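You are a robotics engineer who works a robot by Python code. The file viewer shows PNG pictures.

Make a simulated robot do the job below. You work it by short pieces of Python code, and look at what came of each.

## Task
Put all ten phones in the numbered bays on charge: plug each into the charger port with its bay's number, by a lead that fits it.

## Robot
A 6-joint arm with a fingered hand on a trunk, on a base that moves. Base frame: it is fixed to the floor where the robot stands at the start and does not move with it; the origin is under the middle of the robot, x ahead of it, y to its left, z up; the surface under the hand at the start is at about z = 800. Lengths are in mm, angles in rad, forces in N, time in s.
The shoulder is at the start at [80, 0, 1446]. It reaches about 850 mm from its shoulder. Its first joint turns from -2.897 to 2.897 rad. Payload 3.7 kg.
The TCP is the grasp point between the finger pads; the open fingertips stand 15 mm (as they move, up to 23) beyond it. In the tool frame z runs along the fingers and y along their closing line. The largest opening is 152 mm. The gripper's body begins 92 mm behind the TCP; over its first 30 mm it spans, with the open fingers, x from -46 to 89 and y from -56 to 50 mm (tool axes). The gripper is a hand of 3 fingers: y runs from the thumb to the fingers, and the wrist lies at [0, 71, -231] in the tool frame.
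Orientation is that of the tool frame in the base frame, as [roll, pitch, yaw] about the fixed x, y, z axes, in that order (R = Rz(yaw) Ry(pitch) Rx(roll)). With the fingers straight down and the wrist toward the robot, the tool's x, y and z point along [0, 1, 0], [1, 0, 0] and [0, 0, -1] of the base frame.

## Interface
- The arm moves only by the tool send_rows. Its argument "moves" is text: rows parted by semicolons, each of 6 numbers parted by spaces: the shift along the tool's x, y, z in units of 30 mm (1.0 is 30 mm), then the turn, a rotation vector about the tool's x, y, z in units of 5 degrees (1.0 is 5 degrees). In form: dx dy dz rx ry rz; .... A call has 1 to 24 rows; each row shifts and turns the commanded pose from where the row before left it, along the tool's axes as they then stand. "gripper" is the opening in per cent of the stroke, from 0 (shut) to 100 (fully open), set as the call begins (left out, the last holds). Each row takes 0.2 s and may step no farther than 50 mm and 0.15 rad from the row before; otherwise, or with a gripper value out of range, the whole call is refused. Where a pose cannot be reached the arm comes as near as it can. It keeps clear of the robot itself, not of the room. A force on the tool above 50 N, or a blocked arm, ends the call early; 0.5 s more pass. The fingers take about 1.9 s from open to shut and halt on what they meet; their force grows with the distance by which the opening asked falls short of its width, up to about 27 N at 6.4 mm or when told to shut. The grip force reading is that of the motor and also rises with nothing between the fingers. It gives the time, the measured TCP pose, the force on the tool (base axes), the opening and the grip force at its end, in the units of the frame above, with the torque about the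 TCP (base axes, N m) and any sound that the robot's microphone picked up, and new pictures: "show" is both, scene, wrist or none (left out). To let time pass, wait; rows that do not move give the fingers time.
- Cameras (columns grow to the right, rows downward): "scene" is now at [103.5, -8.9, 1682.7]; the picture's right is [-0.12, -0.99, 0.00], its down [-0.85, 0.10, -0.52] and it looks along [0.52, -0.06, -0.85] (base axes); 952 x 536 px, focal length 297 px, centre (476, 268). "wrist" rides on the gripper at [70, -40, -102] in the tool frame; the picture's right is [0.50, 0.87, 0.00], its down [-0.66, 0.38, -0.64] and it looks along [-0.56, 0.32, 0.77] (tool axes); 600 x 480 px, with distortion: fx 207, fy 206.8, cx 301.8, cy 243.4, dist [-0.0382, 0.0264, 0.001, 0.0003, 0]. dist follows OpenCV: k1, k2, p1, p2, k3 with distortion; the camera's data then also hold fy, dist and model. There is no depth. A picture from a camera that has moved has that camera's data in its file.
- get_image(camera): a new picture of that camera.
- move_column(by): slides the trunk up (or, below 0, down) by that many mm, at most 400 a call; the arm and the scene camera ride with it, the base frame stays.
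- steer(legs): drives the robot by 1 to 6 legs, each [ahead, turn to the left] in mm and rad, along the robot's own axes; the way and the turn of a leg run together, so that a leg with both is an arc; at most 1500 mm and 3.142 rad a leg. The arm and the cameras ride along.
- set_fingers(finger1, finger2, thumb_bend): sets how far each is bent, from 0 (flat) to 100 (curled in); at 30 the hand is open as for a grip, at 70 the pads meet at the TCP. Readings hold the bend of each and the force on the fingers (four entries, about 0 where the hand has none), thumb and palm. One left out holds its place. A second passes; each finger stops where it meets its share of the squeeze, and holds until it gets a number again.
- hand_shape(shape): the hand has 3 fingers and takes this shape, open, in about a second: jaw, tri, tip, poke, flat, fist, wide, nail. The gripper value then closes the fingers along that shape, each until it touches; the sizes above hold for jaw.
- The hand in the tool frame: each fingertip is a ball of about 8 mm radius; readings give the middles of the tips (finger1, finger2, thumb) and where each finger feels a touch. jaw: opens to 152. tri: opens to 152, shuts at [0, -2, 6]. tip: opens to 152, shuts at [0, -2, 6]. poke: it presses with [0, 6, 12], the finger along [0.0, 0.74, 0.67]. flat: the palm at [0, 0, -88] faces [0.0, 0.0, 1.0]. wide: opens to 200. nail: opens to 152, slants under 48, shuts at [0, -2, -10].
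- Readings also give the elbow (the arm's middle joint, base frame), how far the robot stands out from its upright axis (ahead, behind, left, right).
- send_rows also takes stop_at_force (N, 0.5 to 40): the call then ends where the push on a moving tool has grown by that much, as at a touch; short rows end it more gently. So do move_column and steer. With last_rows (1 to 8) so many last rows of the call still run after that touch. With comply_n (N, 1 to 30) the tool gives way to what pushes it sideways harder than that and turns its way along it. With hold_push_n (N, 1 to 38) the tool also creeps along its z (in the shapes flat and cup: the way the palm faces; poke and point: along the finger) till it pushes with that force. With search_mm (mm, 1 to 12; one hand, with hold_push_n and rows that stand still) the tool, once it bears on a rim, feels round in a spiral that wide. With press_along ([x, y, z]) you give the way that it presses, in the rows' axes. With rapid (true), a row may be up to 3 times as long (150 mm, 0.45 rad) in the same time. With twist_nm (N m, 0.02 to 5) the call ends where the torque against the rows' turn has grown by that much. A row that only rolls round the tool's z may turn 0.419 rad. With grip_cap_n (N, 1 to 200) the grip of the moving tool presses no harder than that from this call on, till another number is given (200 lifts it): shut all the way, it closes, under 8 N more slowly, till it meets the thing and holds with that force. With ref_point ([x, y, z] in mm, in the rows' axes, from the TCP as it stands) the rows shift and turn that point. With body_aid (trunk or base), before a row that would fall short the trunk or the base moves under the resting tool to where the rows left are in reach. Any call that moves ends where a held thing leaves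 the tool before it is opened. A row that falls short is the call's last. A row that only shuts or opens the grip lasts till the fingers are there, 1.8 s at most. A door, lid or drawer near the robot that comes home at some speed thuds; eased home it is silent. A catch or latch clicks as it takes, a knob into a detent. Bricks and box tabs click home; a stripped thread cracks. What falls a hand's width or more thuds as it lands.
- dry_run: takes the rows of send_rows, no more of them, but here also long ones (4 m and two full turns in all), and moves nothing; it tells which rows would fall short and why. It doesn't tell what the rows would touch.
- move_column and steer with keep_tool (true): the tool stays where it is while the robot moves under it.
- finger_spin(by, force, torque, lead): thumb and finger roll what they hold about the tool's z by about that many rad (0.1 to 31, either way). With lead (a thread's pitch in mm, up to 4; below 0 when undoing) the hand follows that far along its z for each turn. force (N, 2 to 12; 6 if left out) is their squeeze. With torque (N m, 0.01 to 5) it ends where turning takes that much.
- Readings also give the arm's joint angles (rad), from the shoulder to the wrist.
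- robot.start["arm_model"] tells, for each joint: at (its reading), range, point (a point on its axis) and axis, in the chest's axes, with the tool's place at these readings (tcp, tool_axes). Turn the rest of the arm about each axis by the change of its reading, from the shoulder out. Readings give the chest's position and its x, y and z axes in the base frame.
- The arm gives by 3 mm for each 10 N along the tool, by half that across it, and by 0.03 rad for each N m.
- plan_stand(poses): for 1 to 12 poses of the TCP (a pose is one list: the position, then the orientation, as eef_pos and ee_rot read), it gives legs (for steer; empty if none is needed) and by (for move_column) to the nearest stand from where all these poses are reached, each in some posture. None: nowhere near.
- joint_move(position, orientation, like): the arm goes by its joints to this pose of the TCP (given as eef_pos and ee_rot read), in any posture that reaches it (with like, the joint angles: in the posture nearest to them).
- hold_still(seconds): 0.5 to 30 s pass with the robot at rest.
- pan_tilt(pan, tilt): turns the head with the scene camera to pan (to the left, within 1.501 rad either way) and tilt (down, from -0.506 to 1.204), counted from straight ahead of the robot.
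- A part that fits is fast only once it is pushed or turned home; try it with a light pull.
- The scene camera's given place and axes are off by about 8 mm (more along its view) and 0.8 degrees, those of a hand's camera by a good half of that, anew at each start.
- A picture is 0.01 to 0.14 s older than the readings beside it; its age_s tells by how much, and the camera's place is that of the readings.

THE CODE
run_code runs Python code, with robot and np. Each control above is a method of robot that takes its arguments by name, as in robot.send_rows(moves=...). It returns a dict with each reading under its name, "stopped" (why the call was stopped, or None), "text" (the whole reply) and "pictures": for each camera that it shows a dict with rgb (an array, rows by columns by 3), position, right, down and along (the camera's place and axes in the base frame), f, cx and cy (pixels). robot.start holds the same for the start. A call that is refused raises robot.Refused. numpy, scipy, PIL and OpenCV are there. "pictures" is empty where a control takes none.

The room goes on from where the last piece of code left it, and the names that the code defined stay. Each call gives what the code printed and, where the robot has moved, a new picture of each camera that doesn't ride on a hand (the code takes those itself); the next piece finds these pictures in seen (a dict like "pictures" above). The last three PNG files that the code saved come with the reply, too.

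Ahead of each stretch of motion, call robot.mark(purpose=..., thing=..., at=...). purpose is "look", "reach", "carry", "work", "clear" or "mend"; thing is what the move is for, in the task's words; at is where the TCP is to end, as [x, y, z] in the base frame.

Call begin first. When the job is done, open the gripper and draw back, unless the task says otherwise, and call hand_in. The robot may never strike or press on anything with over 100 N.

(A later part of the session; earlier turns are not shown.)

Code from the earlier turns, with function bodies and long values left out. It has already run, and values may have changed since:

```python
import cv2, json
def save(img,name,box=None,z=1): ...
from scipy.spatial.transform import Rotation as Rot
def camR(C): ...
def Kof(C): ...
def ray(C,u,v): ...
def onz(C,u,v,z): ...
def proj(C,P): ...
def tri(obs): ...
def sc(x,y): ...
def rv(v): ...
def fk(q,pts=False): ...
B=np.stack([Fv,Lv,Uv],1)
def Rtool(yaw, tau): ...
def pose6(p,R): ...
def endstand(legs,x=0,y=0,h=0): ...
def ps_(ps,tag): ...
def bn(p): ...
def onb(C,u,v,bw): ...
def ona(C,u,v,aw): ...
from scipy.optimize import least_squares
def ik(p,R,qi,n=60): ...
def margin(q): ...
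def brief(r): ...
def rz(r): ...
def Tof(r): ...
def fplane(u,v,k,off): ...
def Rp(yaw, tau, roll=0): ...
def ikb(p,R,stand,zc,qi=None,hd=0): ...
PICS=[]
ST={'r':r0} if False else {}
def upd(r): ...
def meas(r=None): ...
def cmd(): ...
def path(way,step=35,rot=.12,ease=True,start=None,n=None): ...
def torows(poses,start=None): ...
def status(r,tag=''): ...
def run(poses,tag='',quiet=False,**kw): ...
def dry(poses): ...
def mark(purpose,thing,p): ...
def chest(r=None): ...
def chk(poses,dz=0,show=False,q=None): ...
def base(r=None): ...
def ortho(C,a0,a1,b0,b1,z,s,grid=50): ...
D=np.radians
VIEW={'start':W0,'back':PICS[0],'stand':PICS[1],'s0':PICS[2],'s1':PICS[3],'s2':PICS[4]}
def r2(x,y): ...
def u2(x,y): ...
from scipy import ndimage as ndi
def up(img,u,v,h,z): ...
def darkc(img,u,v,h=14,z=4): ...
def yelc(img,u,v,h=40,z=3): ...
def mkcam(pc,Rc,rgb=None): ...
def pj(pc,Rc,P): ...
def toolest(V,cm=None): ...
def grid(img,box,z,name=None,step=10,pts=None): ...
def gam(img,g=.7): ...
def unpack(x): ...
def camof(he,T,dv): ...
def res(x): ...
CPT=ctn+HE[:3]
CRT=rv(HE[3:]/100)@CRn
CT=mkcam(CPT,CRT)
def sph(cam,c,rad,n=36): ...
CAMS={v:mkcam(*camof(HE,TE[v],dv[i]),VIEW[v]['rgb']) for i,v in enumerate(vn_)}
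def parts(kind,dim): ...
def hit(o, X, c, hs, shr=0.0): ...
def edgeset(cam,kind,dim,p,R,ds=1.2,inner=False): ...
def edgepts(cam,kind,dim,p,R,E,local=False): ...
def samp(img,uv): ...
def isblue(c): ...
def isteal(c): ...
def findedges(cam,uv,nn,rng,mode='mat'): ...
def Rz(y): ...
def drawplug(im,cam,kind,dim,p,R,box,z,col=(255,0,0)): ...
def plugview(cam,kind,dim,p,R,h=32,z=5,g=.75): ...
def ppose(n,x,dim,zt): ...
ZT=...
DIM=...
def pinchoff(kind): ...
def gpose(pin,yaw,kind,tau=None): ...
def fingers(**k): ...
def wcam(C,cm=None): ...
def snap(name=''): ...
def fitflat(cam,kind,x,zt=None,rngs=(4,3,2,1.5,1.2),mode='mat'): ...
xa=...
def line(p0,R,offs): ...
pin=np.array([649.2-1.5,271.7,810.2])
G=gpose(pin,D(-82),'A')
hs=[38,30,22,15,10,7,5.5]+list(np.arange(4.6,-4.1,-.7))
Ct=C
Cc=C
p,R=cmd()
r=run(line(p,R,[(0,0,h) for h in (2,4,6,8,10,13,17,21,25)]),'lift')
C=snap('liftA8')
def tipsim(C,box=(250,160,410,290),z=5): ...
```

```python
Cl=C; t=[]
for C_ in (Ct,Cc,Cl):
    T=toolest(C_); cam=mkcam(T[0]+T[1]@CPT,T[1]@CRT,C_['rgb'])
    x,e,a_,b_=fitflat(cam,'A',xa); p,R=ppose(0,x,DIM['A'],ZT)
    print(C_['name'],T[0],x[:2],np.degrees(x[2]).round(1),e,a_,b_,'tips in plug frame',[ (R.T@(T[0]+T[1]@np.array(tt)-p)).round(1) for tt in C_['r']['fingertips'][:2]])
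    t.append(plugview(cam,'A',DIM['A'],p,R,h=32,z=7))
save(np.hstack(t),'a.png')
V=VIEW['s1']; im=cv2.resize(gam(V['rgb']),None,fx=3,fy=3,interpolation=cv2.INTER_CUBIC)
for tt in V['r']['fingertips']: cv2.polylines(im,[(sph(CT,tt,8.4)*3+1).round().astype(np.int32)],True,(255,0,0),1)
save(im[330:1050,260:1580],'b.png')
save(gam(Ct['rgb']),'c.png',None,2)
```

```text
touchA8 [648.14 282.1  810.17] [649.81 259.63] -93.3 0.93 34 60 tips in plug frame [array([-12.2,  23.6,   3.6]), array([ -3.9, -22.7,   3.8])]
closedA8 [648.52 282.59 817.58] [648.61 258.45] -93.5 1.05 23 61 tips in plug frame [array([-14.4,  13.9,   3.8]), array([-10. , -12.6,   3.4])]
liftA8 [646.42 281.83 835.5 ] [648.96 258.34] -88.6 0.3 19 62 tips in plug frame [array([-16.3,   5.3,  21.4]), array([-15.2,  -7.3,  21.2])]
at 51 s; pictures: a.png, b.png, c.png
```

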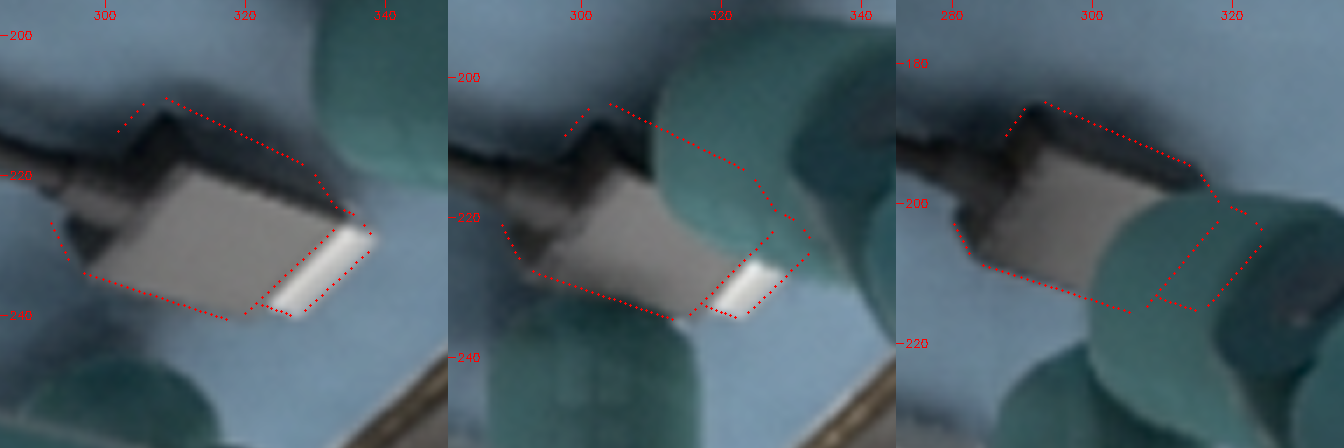

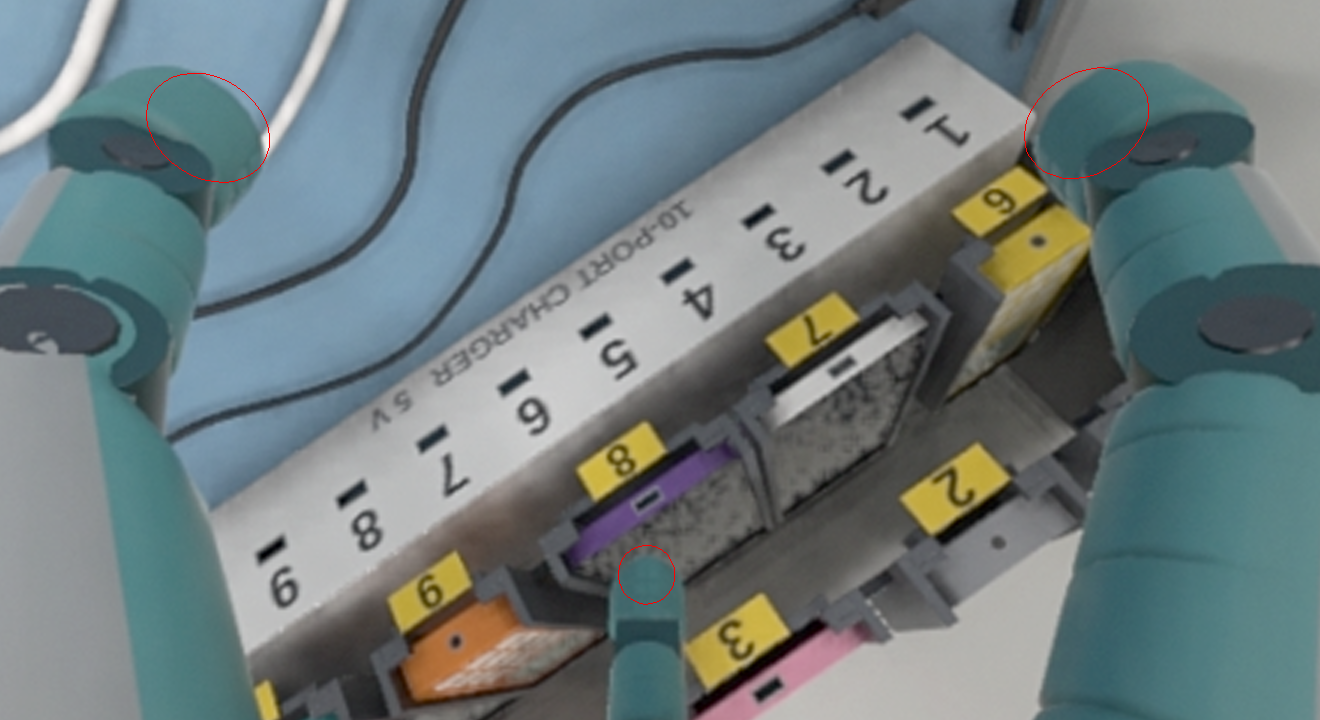

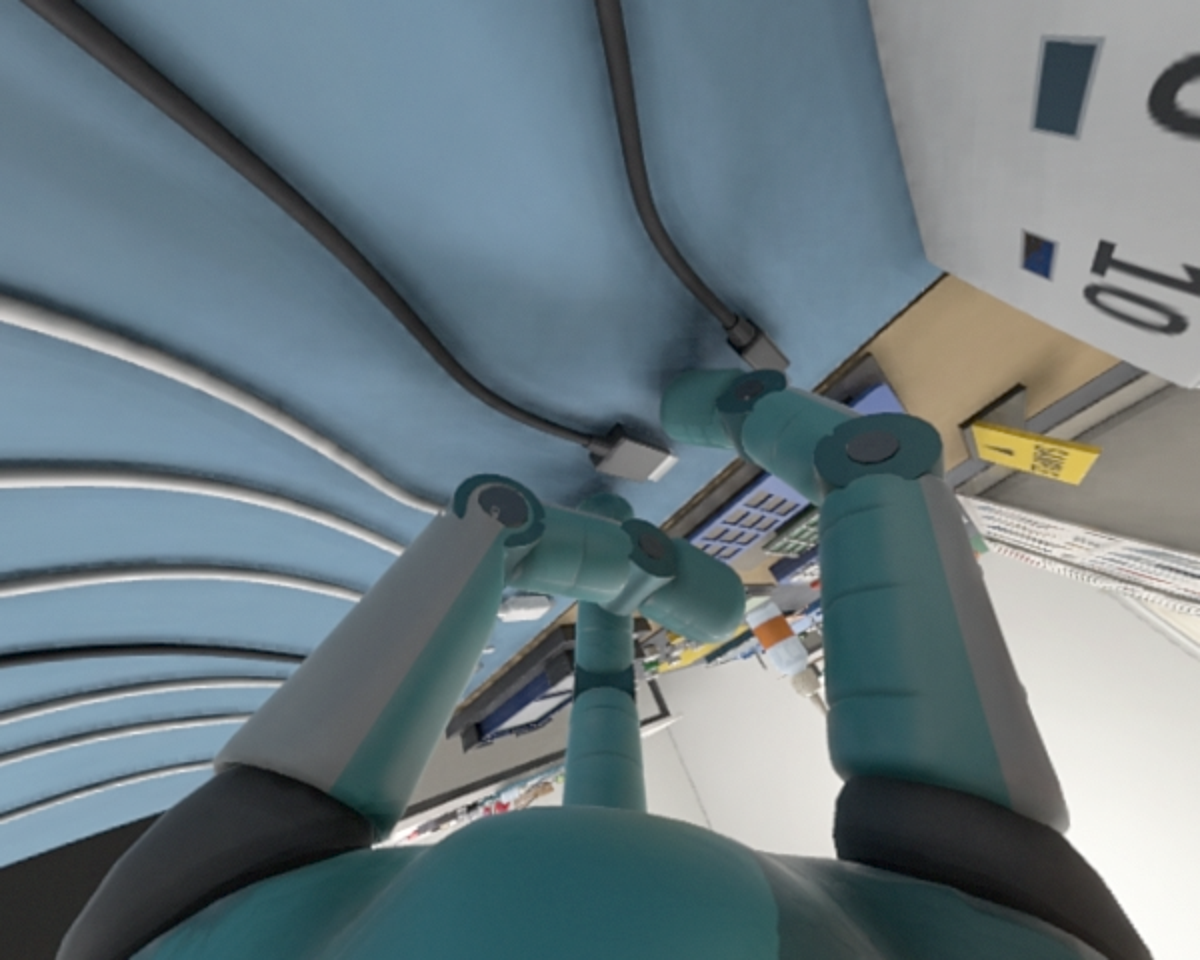

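```python
T=toolest(Ct); cam=mkcam(T[0]+T[1]@CPT,T[1]@CRT,Ct['rgb'])
def onzb(cam,u,v,z):
    rr=ray(cam,u,v); p=cam['position']; return p+rr*(z-p[2])/rr[2]
for H in (6.5,7,8):
    q_=[onzb(cam,*uv,803.5+H) for uv in [(311.6,218.3),(296.7,233.6),(320.4,240.9),(333.6,226.1)]]; b_=[onzb(cam,*uv,803.5) for uv in [(308.9,211),(293.6,227.6)]]; t_=[onzb(cam,*uv,803.5+H/2+2.2) for uv in [(337.3,228.4),(327,240.4)]]
    print(H,np.array(q_)[:,:2].round(1).tolist(),np.array(b_)[:,:2].round(1).tolist(),np.array(t_)[:,:2].round(1).tolist())
cam=CAMS['stand']
for H in (7,):
    for pts in ([(137.5,13.5),(126,38),(171,81),(183.5,62)],[(143.5,86),(133.3,105.5),(170,132.3),(181,117.5)]):
        q_=np.array([onzb(cam,*uv,803.5+H) for uv in pts]); print(q_[:,:2].round(1).tolist())
    print([onzb(cam,*uv,803.5+5.7)[:2].round(1).tolist() for uv in [(125.5,75),(117.5,89),(143,88.5),(134.5,102)]])
    print('C2',[onzb(cam,*uv,803.5+6)[:2].round(1).tolist() for uv in [(123,124),(116,135.5)]],[onzb(cam,*uv,803.5+4.3)[:2].round(1).tolist() for uv in [(111,117.7),(105.7,125)]])
cam=CAMS['s2']
print('C6',[onzb(cam,*uv,803.5+6)[:2].round(1).tolist() for uv in [(61.5,125.5),(88.5,139),(67,162),(40,150)]],[onzb(cam,*uv,803.5)[:2].round(1).tolist() for uv in [(58,119.7),(35,145)]],[onzb(cam,*uv,803.5+4.3)[:2].round(1).tolist() for uv in [(35.5,157),(55.5,165.5)]])
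```

```text
6.5 [[656.7, 280.1], [642.9, 281.1], [641.8, 257.1], [656.7, 258.3]] [[657.2, 279.1], [642.0, 279.8]] [[655.3, 251.7], [642.9, 250.1]]
7 [[657.0, 280.7], [643.3, 281.6], [642.2, 257.8], [657.0, 259.0]] [[657.2, 279.1], [642.0, 279.8]] [[655.5, 252.0], [643.1, 250.4]]
8 [[657.6, 281.9], [644.0, 282.7], [643.0, 259.3], [657.6, 260.5]] [[657.2, 279.1], [642.0, 279.8]] [[655.8, 252.8], [643.5, 251.2]]
[[517.2, 634.0], [503.1, 634.1], [502.1, 610.7], [516.8, 610.6]]
[[487.5, 620.0], [472.2, 619.4], [471.7, 595.8], [486.5, 595.7]]
[[485.4, 628.4], [474.7, 628.5], [485.6, 619.6], [474.3, 619.7]]
C2 [[455.8, 618.9], [444.9, 618.9]] [[454.2, 625.0], [447.1, 625.4]]
C6 [[573.4, 261.0], [583.7, 261.5], [583.6, 240.0], [573.5, 240.3]] [[572.4, 260.3], [572.4, 238.5]] [[574.4, 233.6], [581.7, 233.2]]
at 51 s; pictures: none, as the robot has not moved
```

```python
r=upd(robot.hold_still(seconds=0.5)); brief(r); print(rz(r), r.get('touch'))
for C_ in (Cc,Cl):
    print(C_['name'])
print('closed',fplane(250+1000/7-1.3,160+521/7,0,11.5),fplane(250+668/7,160+316/7,0,11))
print('touch',fplane(200+945/4,130+372/4,0,11.5),fplane(200+705/4,130+257/4,0,11))
print('lift',fplane(250+(1432-800)/5,160+402/5,0,11.5),fplane(250+(1213-800)/5,160+262/5,0,11))
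```

```text
{'stopped': None, 't': 51.2, 'bend': [69.0, 68.0, 100.0], 'fingertips': [[6.4, 4.4, 9.4], [-6.3, 4.0, 9.4], [-0.1, 29.6, -41.9]], 'finger forces': [0.1, 0.0, 0.0, 0.1, 0.1, 0.0], 'gripper_width': 42.8, 'finger_force': 0.1, 'shape': 'fingers'}
[(7.8, 9.4), (7.5, 9.4), (-29.6, -41.9)] None
closedA8
liftA8
closed [ 42.4 -47.1] [ 30.8 -16.6]
touch [ 55.3 -49.7] [ 44.8 -19.4]
lift [ 37.2 -47.1] [ 24.1 -17.6]
at 51 s; pictures: scene
```

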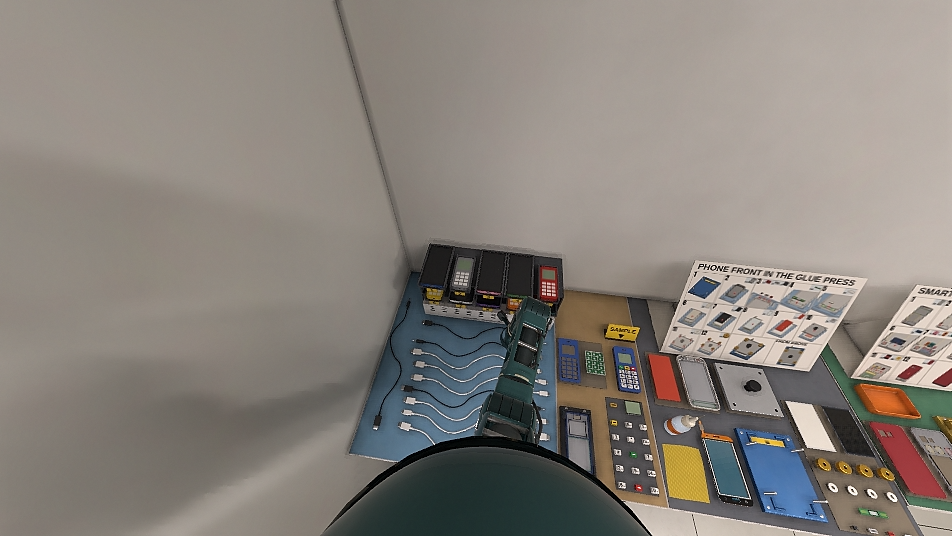

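```python
p,R=cmd(); mark('mend','charger plug of a black lead',p+[-6,0,35])
r=run(path([(p+[-6,0,35],R)]),'up')
r=upd(robot.hand_shape(shape='nail')); brief(r)
r=run([cmd()],'narrow',gripper=20); brief(r); print(rz(r))
Cn=snap('nail20')
r=fingers(thumb_bend=100); brief(r)
r=upd(robot.hold_still(seconds=0.5)); print(rz(r),r['bend'])
Cn2=snap('nail20t')
save(np.hstack([tipsim(Cn,(220,150,450,340),3.8),tipsim(Cn2,(220,150,450,340),3.8)]),'a.png')
```

```text
{"joints allow a turn about the tool's z of": [1.571, -1.047]}
up t 52.0 stop None p [638.79 280.65 872.1 ] err [-3.2  -1.61  2.3 ] rerr [ 0.07 -0.11 -0.06] F [ 0.33 -0.38  0.5 ] ff [0.0, 0.0, 0.1, 0.0, 0.1, 0.0] zc 1445.7
{'stopped': None, 't': 52.9, 'bend': [31.0, 32.0, 31.0], 'fingertips': [[71.0, 41.7, 7.2], [-69.9, 40.1, 6.6], [0.3, -81.3, 7.4]], 'finger forces': [0.0, 0.0, 0.1, 0.0, 0.0, 0.0], 'gripper_width': 148.4, 'finger_force': 0.0, 'shape': 'nail'}
{'mean force': [-0.14, 0.07, -0.15], "joints allow a turn about the tool's z of": [1.571, -1.047]}
narrow t 55.6 stop None p [639.21 280.71 871.8 ] err [-2.78 -1.55  2.  ] rerr [ 0.01 -0.06 -0.11] F [ 0.2  0.1 -0.1] ff [0.0, 0.1, 0.0, 0.0, 0.1, 0.1] zc 1445.7
{'stopped': None, 't': 55.6, 'bend': [68.0, 68.0, 54.0], 'fingertips': [[20.4, 11.4, -9.8], [-19.8, 12.0, -10.0], [-0.1, -24.1, -9.8]], 'finger forces': [0.0, 0.1, 0.0, 0.0, 0.1, 0.1], 'gripper_width': 31.0, 'finger_force': 0.1, 'shape': 'nail'}
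[(23.4, -9.8), (23.2, -10.0), (24.1, -9.8)]
fingers None [68.0, 67.0, 94.0] [(23.7, -10.8), (24.3, -10.7), (-24.1, -34.7)] [0.1, 0.0, 0.0, 0.0, 0.0, 0.0]
{'stopped': None, 't': 56.8, 'bend': [68.0, 67.0, 94.0], 'fingertips': [[20.1, 12.5, -10.8], [-20.9, 12.4, -10.7], [-0.3, 24.1, -34.7]], 'finger forces': [0.1, 0.0, 0.0, 0.0, 0.0, 0.0], 'gripper_width': 19.3, 'finger_force': 0.0, 'shape': 'fingers'}
[(23.7, -10.8), (24.3, -10.7), (-28.8, -39.6)] [68.0, 67.0, 100.0]
at 57 s; pictures: scene, a.png
```

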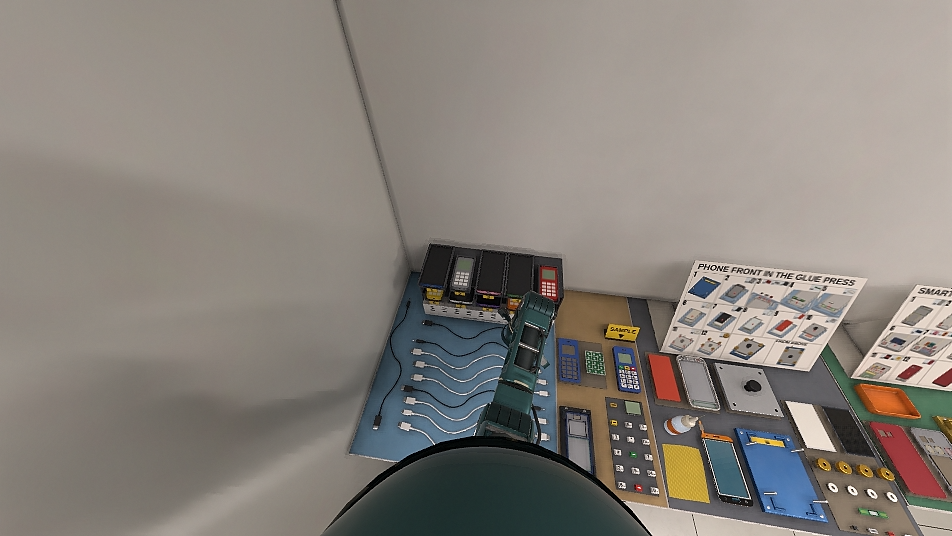

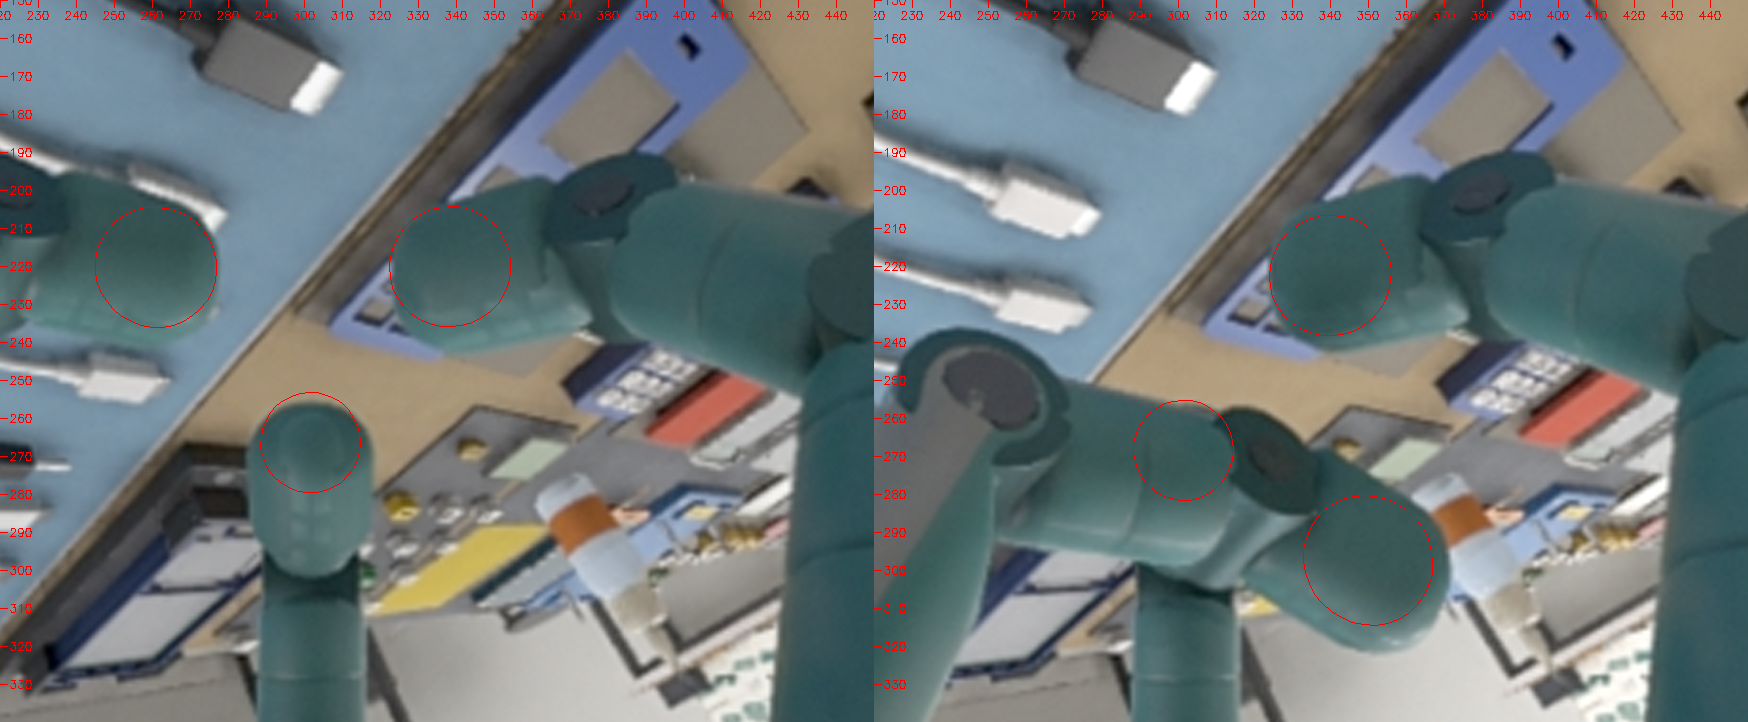

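```python
save(grid(gam(Cn2['rgb']),(200,140,560,420),3.5,step=20),'a.png')
print(fplane(379,201,0,11))
```

```text
[ 44.4 -25.1]
at 57 s; pictures: a.png
```

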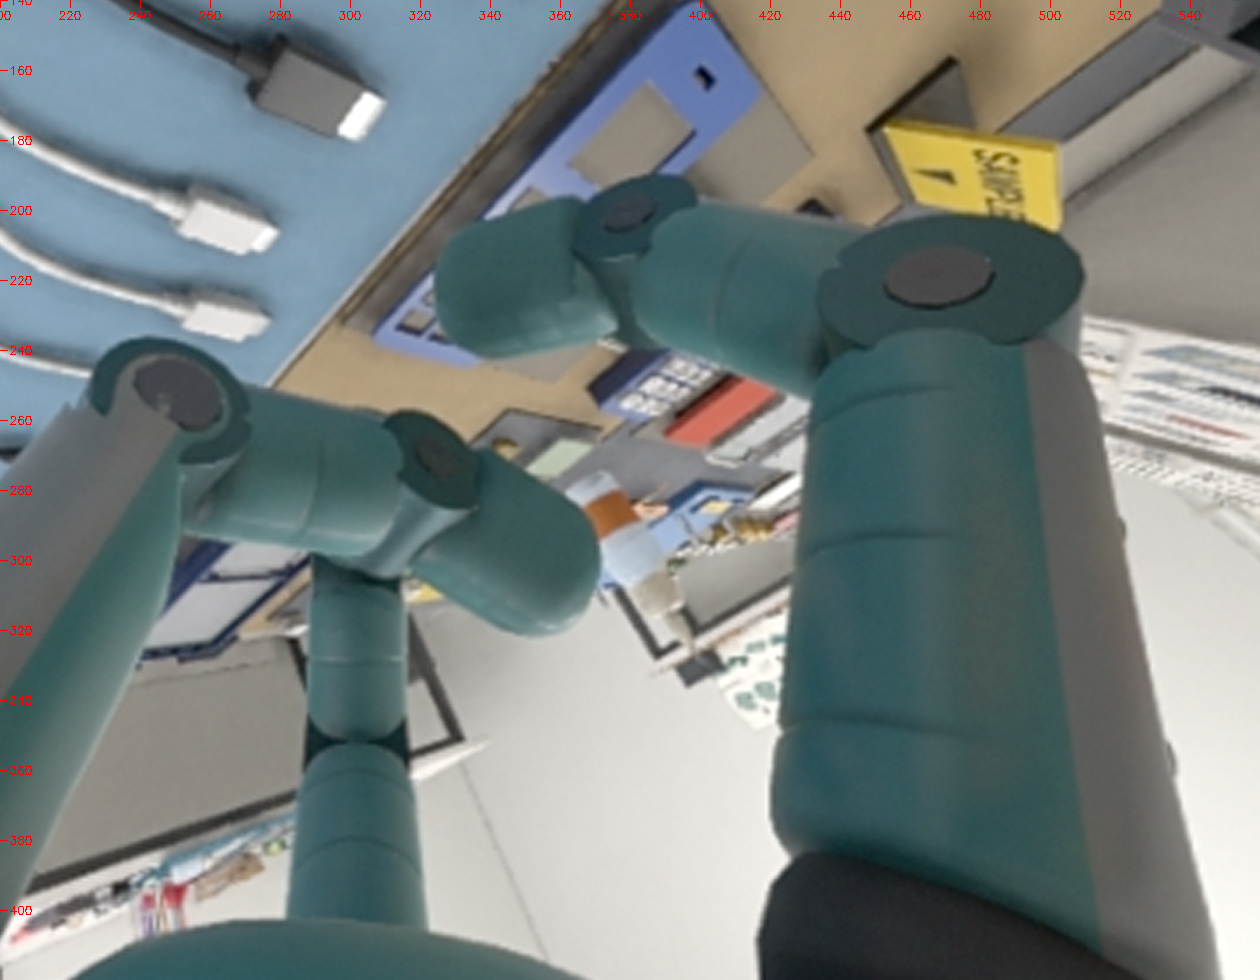

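```python
ZT=803.4
DIM={'A':np.array([23.6,15.0,7.0,9.0,11.8,4.2]),'C':np.array([21.8,11.4,5.9,6.5,8.0,2.3]),'B':np.array([18.5,8.4,8.0,12.5,2.4,2.4])}
TAU=D(30)
def pinchoff(kind): return np.array([0,((DIM[kind][1]/2+6.5)/.866)/2,-11.3])
def rebase(C,w=.6):
    p,R=toolest(C); pc,Rc=cmd(); p=pc+w*(p-pc); R=rv(w*Rot.from_matrix(R@Rc.T).as_rotvec())@Rc; ST['cmd']=(B@p,B@R); C['cmd']=(p,R)
rebase(Cn2,.85)
pin=np.array([649.3-1.0,257.3+15.5,ZT+7.3]); G=gpose(pin,D(-84),'A')
mark('mend','charger plug of a black lead',G[0])
ps=path([(G[0]+[0,0,16],G[1])],step=20); print(chk(ps+[G])[:2]); r=run(ps,'near')
C=snap('nearA8'); rebase(C); cam=wcam(C); x,e,a_,b_=fitflat(cam,'A',[649.3,257.3,D(-90)]); print(x[:2],np.degrees(x[2]),e,a_,b_)
save(plugview(cam,'A',DIM['A'],*ppose(0,x,DIM['A'],ZT),h=60,z=7),'a.png')
```

```text
(np.float64(0.333), np.float64(0.0))
{"joints allow a turn about the tool's z of": [1.396, -0.698]}
near t 58.8 stop None p [649.5  275.54 810.7 ] err [ 1.34  1.4  -2.17] rerr [0.05 0.06 0.06] F [-0.7  -0.09 -0.5 ] ff [0.0, 0.2, 0.1, 0.1, 0.0, 0.0] zc 1445.7
[647.55 259.38] -87.19710830496126 1.22 34 60
at 59 s; pictures: scene, a.png
```

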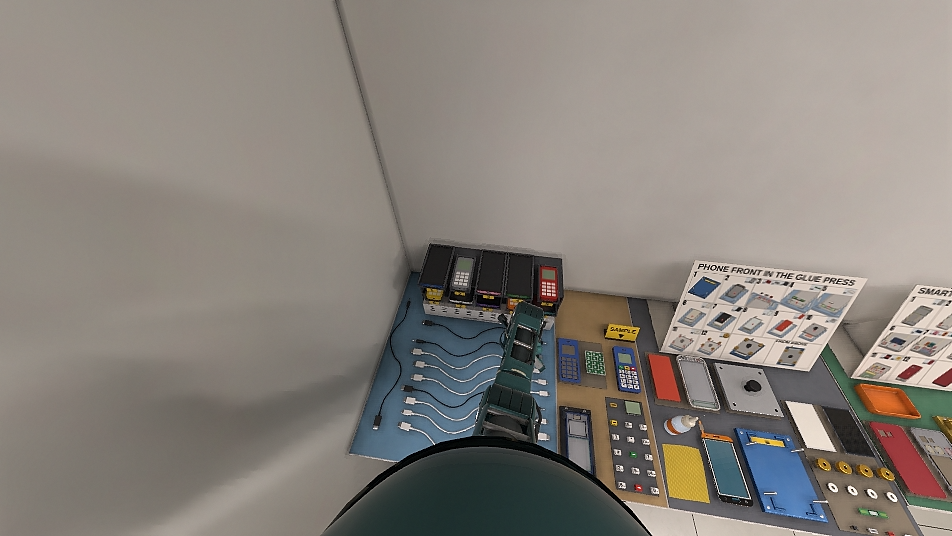

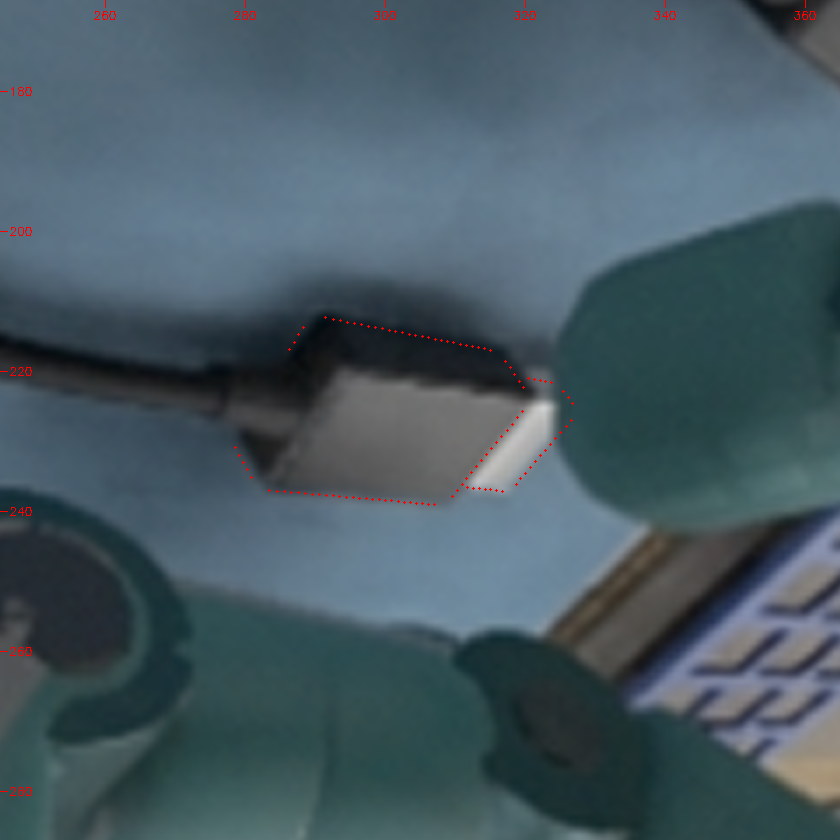

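```python
pin=np.array([648.3,257.8+15.5,ZT+7.3]); G=gpose(pin,D(-84),'A')
hs=[12,9,7,5.5]+list(np.arange(4.7,-6.1,-.6))
r=run(line(*G,[(0,0,h) for h in hs]),'down',stop_at_force=3); print(r['text'])
p,R=meas(r); print([ (p+R@np.array(t)).round(1) for t in r['fingertips']])
C=snap('touch2'); save(tipsim(C,(220,170,420,320),5),'a.png')
```

```text
down t 62.7 stop stopped in row 17: the force on the tool changed by as much as was asked; the commanded pose now lies on the row's line, as far along as the tool got p [648.71 274.51 795.4 ] err [0. 0. 0.] rerr [0. 0. 0.] F [-0.01  0.64  0.4 ] ff [0.8, 0.2, 0.0, 0.1, 0.0, 0.0] zc 1445.7
t: 62.7
eef_pos: [613.9, -345.4, 795.4]
ee_rot: [2.619, 0.0, -0.807]
contact_force: [0.5, 0.4, 0.4]
torque: [-0.03, 0.0, -0.01]
gripper_width: 24.7
finger_force: 0.4
shape: fingers
bend: [68.0, 67.0, 100.0]
finger forces: [0.8, 0.2, 0.0, 0.1, 0.0, 0.0]
fingertips: [[20.9, 10.6, -10.8], [-20.9, 12.4, -10.7], [-0.2, 28.3, -40.1]]
touch: [[17.6, 4.0, -2.7], -, -]
joint angles: [0.199, 0.398, 0.0, 0.859, 0.175, -1.309, 1.236]
elbow: [544.9, -99.3, 1148.2]
joints allow a turn about the tool's z of: [1.396, -0.524]
trunk travel left (down, up): [-807.0, 33.0]
robot x, y, heading: [417.9, 112.0, -0.89]
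stands out: [566.0, 268.0, 304.0, 304.0]
chest position: [417.8, 111.3, 1445.7]
chest axes: [[0.6262, -0.7796, 0.0001], [0.7796, 0.6262, 0.0001], [-0.0001, 0.0, 1.0]]
head pan, tilt: [0.098, 0.902]
stopped in row 17: the force on the tool changed by as much as was asked; the commanded pose now lies on the row's line, as far along as the tool got
[array([669.9, 272.9, 810. ]), array([628.5, 266.9, 810.9]), array([649. , 270. , 844.3])]
at 63 s; pictures: scene, a.png
```

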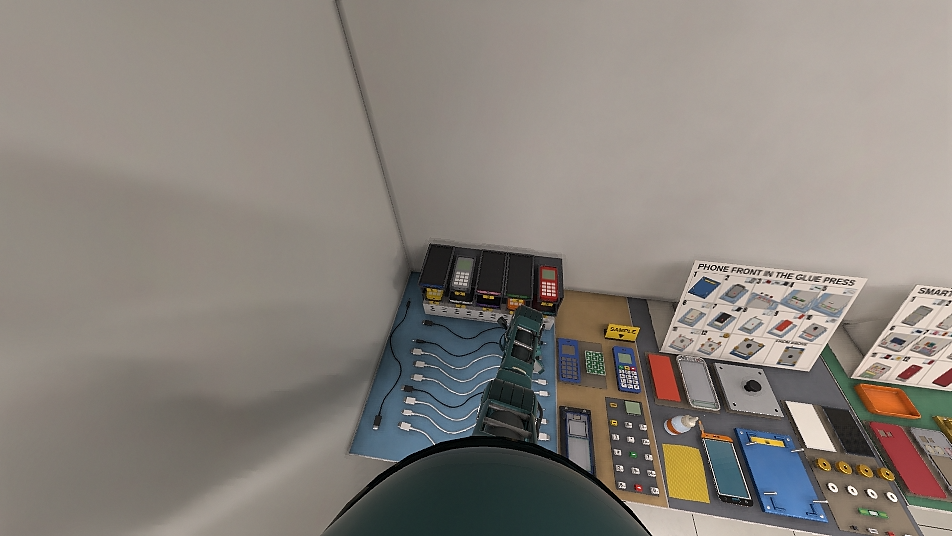

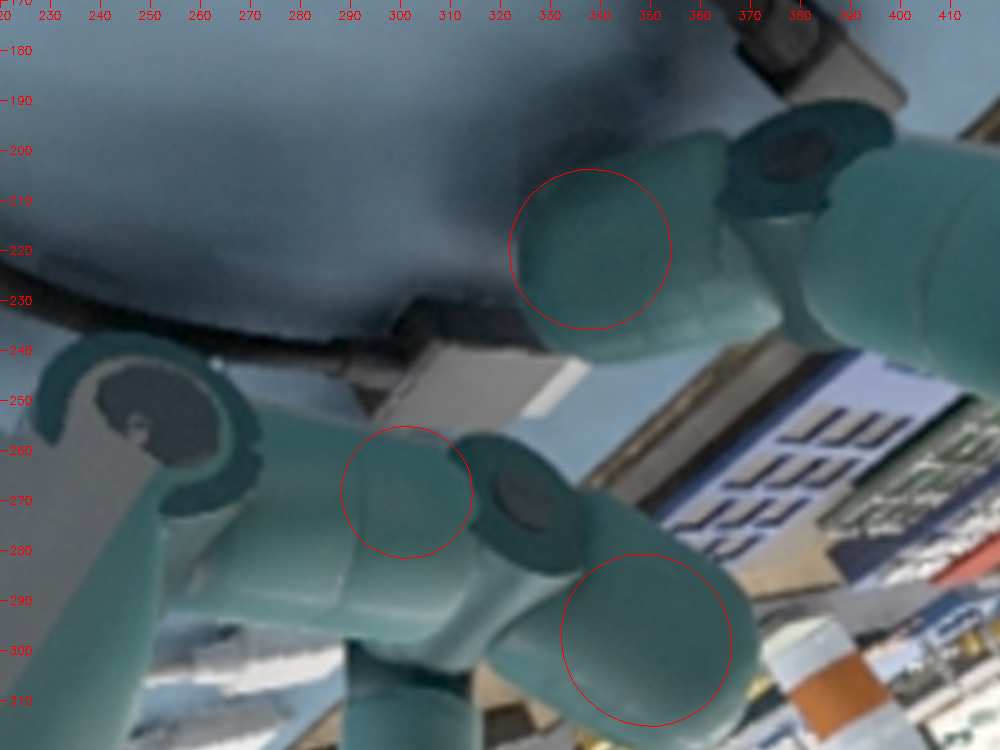

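```python
r=fingers(finger1=100,finger2=100); print(r['text'])
C=snap('closed2'); save(tipsim(C,(220,170,420,320),5),'a.png')
p,R=meas(r); print([ (p+R@np.array(t)).round(1) for t in r['fingertips']])
```

```text
fingers None [71.0, 72.0, 100.0] [(16.8, -9.0), (17.5, -13.6), (-28.7, -41.2)] [15.3, 12.4, 0.0, 0.1, 0.0, 0.1]
t: 63.7
eef_pos: [614.2, -347.9, 798.8]
ee_rot: [2.618, -0.004, -0.806]
contact_force: [0.7, -0.4, 4.1]
mean force: [0.62, -0.49, 4.95]
torque: [-0.07, -0.05, 0.01]
gripper_width: 25.3
finger_force: 13.9
shape: fingers
bend: [71.0, 72.0, 100.0]
finger forces: [15.3, 12.4, 0.0, 0.1, 0.0, 0.1]
fingertips: [[14.4, 8.6, -9.0], [-15.5, 8.2, -13.6], [-0.3, 28.7, -41.2]]
touch: [[8.6, 8.0, -3.3], [-7.8, 10.1, -6.3], -]
joint angles: [0.199, 0.394, 0.0, 0.873, 0.175, -1.316, 1.236]
elbow: [545.7, -96.7, 1143.5]
trunk travel left (down, up): [-807.0, 33.0]
robot x, y, heading: [417.9, 112.0, -0.89]
stands out: [567.0, 268.0, 304.0, 304.0]
chest position: [417.6, 111.1, 1445.7]
chest axes: [[0.6262, -0.7796, 0.0001], [0.7796, 0.6262, 0.0002], [-0.0002, -0.0001, 1.0]]
head pan, tilt: [0.098, 0.902]
[array([665.5, 271.8, 811. ]), array([635.4, 271.3, 814.6]), array([650.8, 268.9, 848.8])]
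at 64 s; pictures: scene, a.png
```

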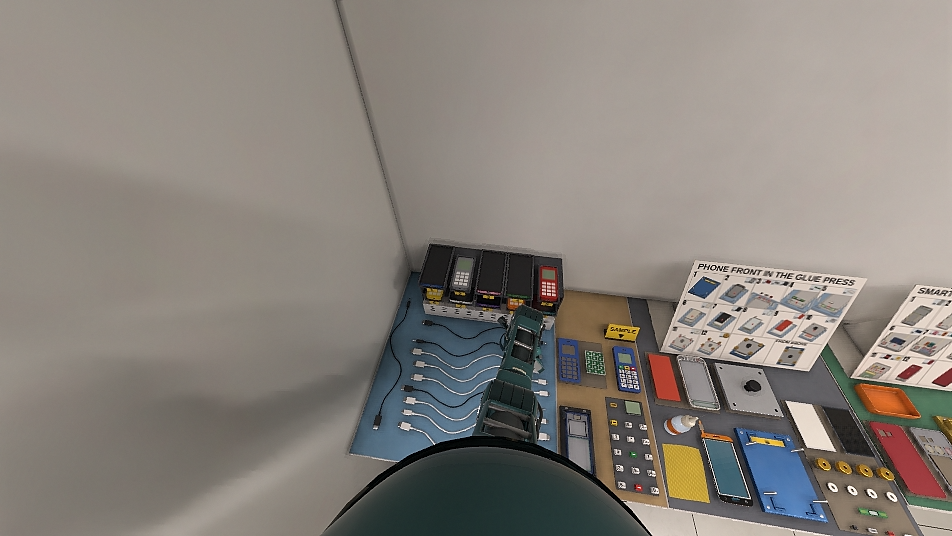

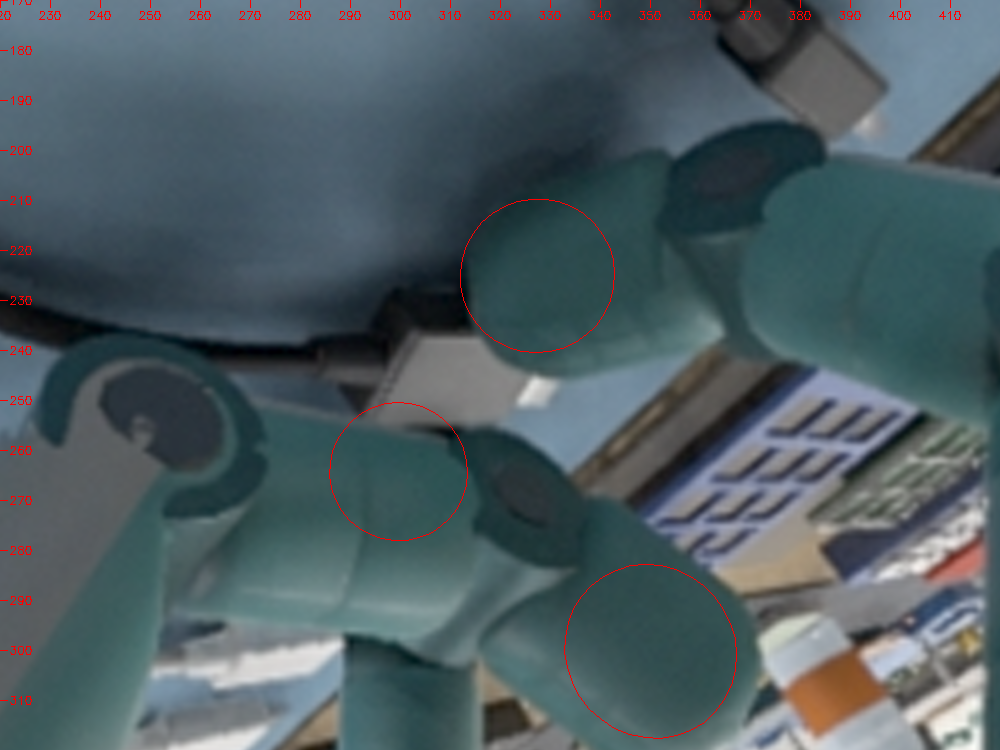

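```python
Cc2=C
p,R=cmd(); mark('carry','charger plug of a black lead',p+[0,0,30])
r=run(line(p,R,[(0,0,h) for h in (5,12,20,27,30)]),'lift'); brief(r); print(r.get('touch'))
C=snap('lift2'); save(tipsim(C,(220,170,420,320),5),'a.png')
```

```text
{'touch': [[6.2, 9.1, -2.3], [-10.3, 11.1, -4.0], None], "joints allow a turn about the tool's z of": [1.396, -1.047]}
lift t 65.4 stop None p [649.26 275.72 826.6 ] err [0.56 1.21 1.2 ] rerr [-0.    0.    0.06] F [ 0.57 -0.57  0.4 ] ff [11.6, 11.6, 0.0, 0.0, 0.0, 0.0] zc 1445.7
{'stopped': None, 't': 65.4, 'bend': [72.0, 71.0, 100.0], 'fingertips': [[14.0, 8.2, -10.4], [-16.9, 10.3, -11.4], [-0.1, 28.5, -42.1]], 'finger forces': [11.6, 11.6, 0.0, 0.0, 0.0, 0.0], 'gripper_width': 25.3, 'finger_force': 11.7, 'shape': 'fingers'}
[[6.2, 9.1, -2.3], [-10.3, 11.1, -4.0], None]
at 65 s; pictures: scene, a.png
```

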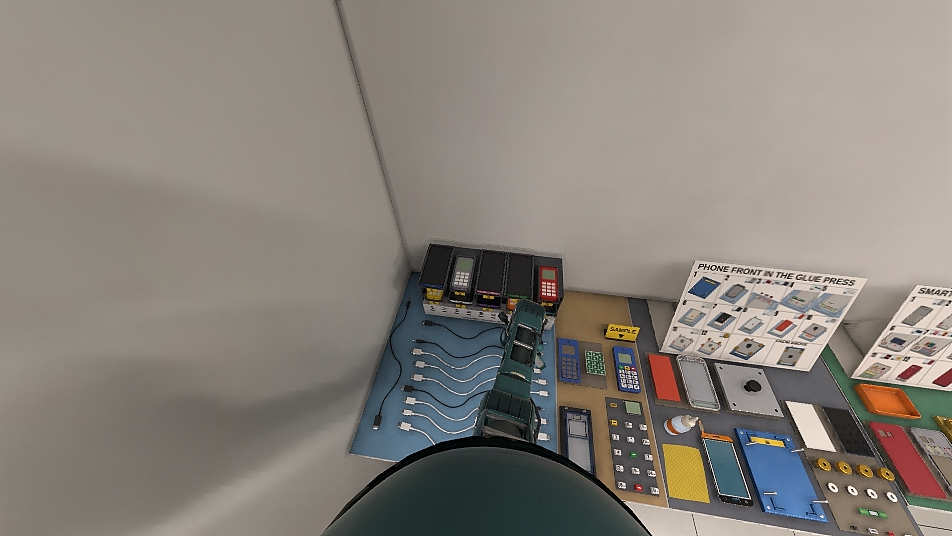

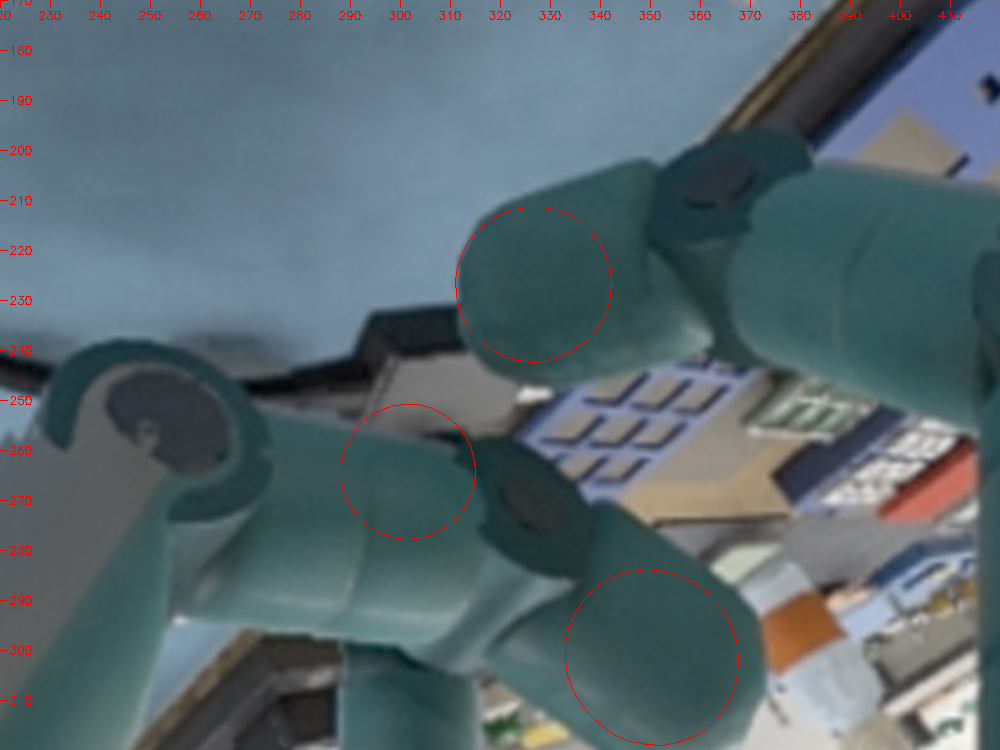

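```python
Cl2=C
def fmask(img,dil=1):
    g=ndi.gaussian_filter(img.astype(float),(.7,.7,0)); m=(g[...,1]>g[...,0]*1.22+3)&(g[...,1]>=g[...,2]*.92)
    m=ndi.binary_opening(m,iterations=2); lab,n=ndi.label(m); sz=ndi.sum(m,lab,range(1,n+1)); m=np.isin(lab,1+np.where(sz>250)[0])
    holes=ndi.binary_fill_holes(m)&~m; lab,n=ndi.label(holes)
    for i in range(1,n+1):
        if 0<(lab==i).sum()<330: m|=lab==i
    return ndi.binary_dilation(m,iterations=dil) if dil else m
def edgeset2(cam,kind,dim,p,R,ds=.8):
    o=R.T@(cam['position']-p); PP=parts(kind,dim); E=[]
    for pi in (0,1):
        c,hs,rr=PP[pi]
        for ax in range(3):
            j,k=[a for a in range(3) if a!=ax]
            for sj in(-1,1):
                for sk in(-1,1):
                    vj=sj*(o[j]-c[j])>hs[j]; vk=sk*(o[k]-c[k])>hs[k]
                    if not(vj or vk): continue
                    if vj and vk and pi==1 and kind!='A': continue
                    n=max(1,int(2*(hs[ax]-rr-.2)/ds))
                    for t in (np.linspace(-1,1,n+2)[1:-1]): E.append((pi,ax,j,k,sj,sk,t,vj and vk))
    E=np.array(E,float); X,N=edgepts2(cam,kind,dim,p,R,E,True); keep=np.ones(len(E),bool)
    for qi,(c,hs,rr) in enumerate(PP):
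        tt=np.minimum(hit(o,X+N*.5,c,hs),hit(o,X-N*.5,c,hs)); m=(E[:,0]!=qi)&np.isfinite(tt)
        keep&=~(m&((tt<1.0)|(qi==2)))
    keep&=~((E[:,0]==1)&(X[:,0]<.5))
    return E[keep]
def edgepts2(cam,kind,dim,p,R,E,local=False):
    o=R.T@(cam['position']-p); PP=parts(kind,dim); n=len(E); I=np.arange(n)
    pi,ax,j,k=[E[:,i].astype(int) for i in range(4)]
    c=np.array([q[0] for q in PP])[pi]; rr=np.array([q[2] for q in PP])[pi]; hs=np.array([q[1] for q in PP])[pi]-rr[:,None]
    S=np.zeros((n,3)); S[I,ax]=E[:,6]; S[I,j]=E[:,4]; S[I,k]=E[:,5]; X=c+S*hs
    T=np.zeros((n,3)); T[I,ax]=1; N=np.cross(T,X-o); N/=np.linalg.norm(N,axis=1)[:,None]; S[I,ax]=0; cr=E[:,7]>0
    sg=np.where(cr,1,np.sign((N*S).sum(1))); N*=sg[:,None]
    X=X+np.where(cr[:,None],S*.7071,N)*rr[:,None]
    if local: return X,N
    Rc=camR(cam); uv=pj(cam['position'],Rc,p+X@R.T); tv=pj(cam['position'],Rc,p+(X+T*.3)@R.T)-uv; nv=pj(cam['position'],Rc,p+(X+N*.3)@R.T)-uv
    nn=np.stack([-tv[:,1],tv[:,0]],1); nn/=np.linalg.norm(nn,axis=1)[:,None]; nn*=np.sign((nn*nv).sum(1))[:,None]
    return uv,nn
def prep(cam):
    if 'sp' not in cam:
        g=255*(cam['rgb']/255.)**.7; cam['sp']=[ndi.spline_filter(g[...,c],3) for c in range(3)]; cam['mask']=fmask(cam['rgb'])
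def find2(cam,uv,nn,rng,thr=7):
    prep(cam); ts=np.arange(-rng-1,rng+1.01,.25); pts=uv[:,None]+nn[:,None]*ts[None,:,None]
    pr=np.stack([ndi.map_coordinates(s_,[pts[...,1],pts[...,0]],order=3,prefilter=False,mode='nearest') for s_ in cam['sp']],-1)
    mk=ndi.map_coordinates(cam['mask'].astype(np.uint8),[pts[...,1],pts[...,0]],order=0,mode='constant',cval=1)[:,2:-2]>0
    g=np.linalg.norm(pr[:,4:]-pr[:,:-4],axis=2); tc=ts[2:-2]; n=len(uv); off=np.zeros(n); w=np.zeros(n); mid=len(tc)//2
    for i in range(n):
        if mk[i,mid]: continue
        best=None
        for m in range(1,len(tc)-1):
            if g[i,m]>=g[i,m-1] and g[i,m]>g[i,m+1] and g[i,m]>thr and not mk[i,max(0,m-1):m+2].any():
                s_=g[i,m]**.5*np.exp(-.5*(tc[m]/rng*1.3)**2)
                if best is None or s_>best[0]: best=(s_,m)
        if best:
            m=best[1]; a_,b_,c_=g[i,m-1:m+2]; off[i]=tc[m]+.125*(a_-c_)/(a_-2*b_+c_); w[i]=min(1,g[i,m]/25)
    return uv+nn*off[:,None],w
# plug pose in the tool frame from parameters in the level 'pinch' frame: x fwd, y left, z up (origin TCP), yaw,pitch(up +),roll in degrees
def LT(): return Rp(0,TAU).T     # level frame -> tool
def hpose(x): return LT()@np.array(x[:3]),LT()@Rot.from_euler('ZYX',[x[3],-x[4],x[5]],degrees=True).as_matrix()
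def tcam(C): return mkcam(CPT,CRT,C['rgb'])
def fithand(cam,kind,x,prior,sig,rngs=(3,2.5,2,1.5,1.2,1.2),kp=(),verbose=False):
    x=np.array(x,float); dim=DIM[kind]
    for rng in rngs:
        p,R=hpose(x); E=edgeset2(cam,kind,dim,p,R); uv,nn=edgepts2(cam,kind,dim,p,R,E); tg,w=find2(cam,uv,nn,rng); m=w>0
        def f(y):
            p,R=hpose(y); out=[((edgepts2(cam,kind,dim,p,R,E[m])[0]-tg[m])*nn[m]).sum(1)*w[m]/.5,(y-prior)/sig]
            for X,uv_,s_ in kp: out.append((pj(cam['position'],camR(cam),p+R@np.array(X))[0]-uv_)/s_)
            return np.concatenate(out)
        so=least_squares(f,x,loss='soft_l1'); x=so.x
    cov=np.linalg.inv(so.jac.T@so.jac); cam['fit']=(tg[m],)
    return x,round(float(np.sqrt(np.mean(so.fun**2))),2),int(m.sum()),np.sqrt(np.diag(cov))
def handview(cam,kind,x,box=(270,210,360,280),z=9,g=.65):
    prep(cam); p,R=hpose(x); im=grid(gam(cam['rgb'],g),box,z); E=edgeset2(cam,kind,DIM[kind],p,R,ds=.7); uv,_=edgepts2(cam,kind,DIM[kind],p,R,E)
    for u,v in uv: cv2.circle(im,(int(round((u-box[0])*z)),int(round((v-box[1])*z))),1,(255,160,0) if cam['mask'][int(round(v)),int(round(u))] else (255,0,0),-1)
    return im
def lvl(pts): return [(LT().T@np.array(t)).round(1) for t in pts if t is not None]
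t=[]
for C_ in (PICS[-3],Cc2,Cl2):
    cam=tcam(C_); print(C_['name'],'tips',lvl(C_['r']['fingertips'][:2]),'touch',lvl(C_['r'].get('touch',[])))
    x0=np.array([16.5,0,10.3,-5,0,0]) if C_ is not Cl2 else np.array([16,-1,8,-5,-8,0.])
    if C_ is Cc2: x0[2]=8
    x,e,n,sd=fithand(cam,'A',x0,x0,np.array([4,1,3,10,15,10.])); print(x,e,n,sd); t.append(handview(cam,'A',x,z=6.5))
save(np.hstack(t),'a.png'); save(handview(cam,'A',x,z=13),'b.png')
```

```text
touch2 tips [array([ 3.8, 20.9, 14.7]), array([  5.4, -20.9,  15.5])] touch [array([ 2.1, 17.6,  4.3])]
[18.74 -0.11  9.52 -4.06  2.36 -4.01] 1.04 77 [0.9  0.59 0.56 0.91 0.67 1.26]
closed2 tips [array([ 2.9, 14.4, 12.1]), array([  0.3, -15.5,  15.9])] touch [array([5.3, 8.6, 6.9]), array([ 5.6, -7.8, 10.5])]
[14.94  0.96 10.11 -5.01  1.47 -0.72] 0.83 44 [1.16 0.87 0.78 0.9  0.78 2.09]
lift2 tips [array([ 1.9, 14. , 13.1]), array([  3.2, -16.9,  15. ])] touch [array([6.7, 6.2, 6.5]), array([  7.6, -10.3,   9. ])]
[15.81 -0.97 11.99 -7.62  0.22 12.76] 1.25 57 [0.96 0.76 0.61 0.89 0.55 1.52]
at 65 s; pictures: a.png, b.png
```

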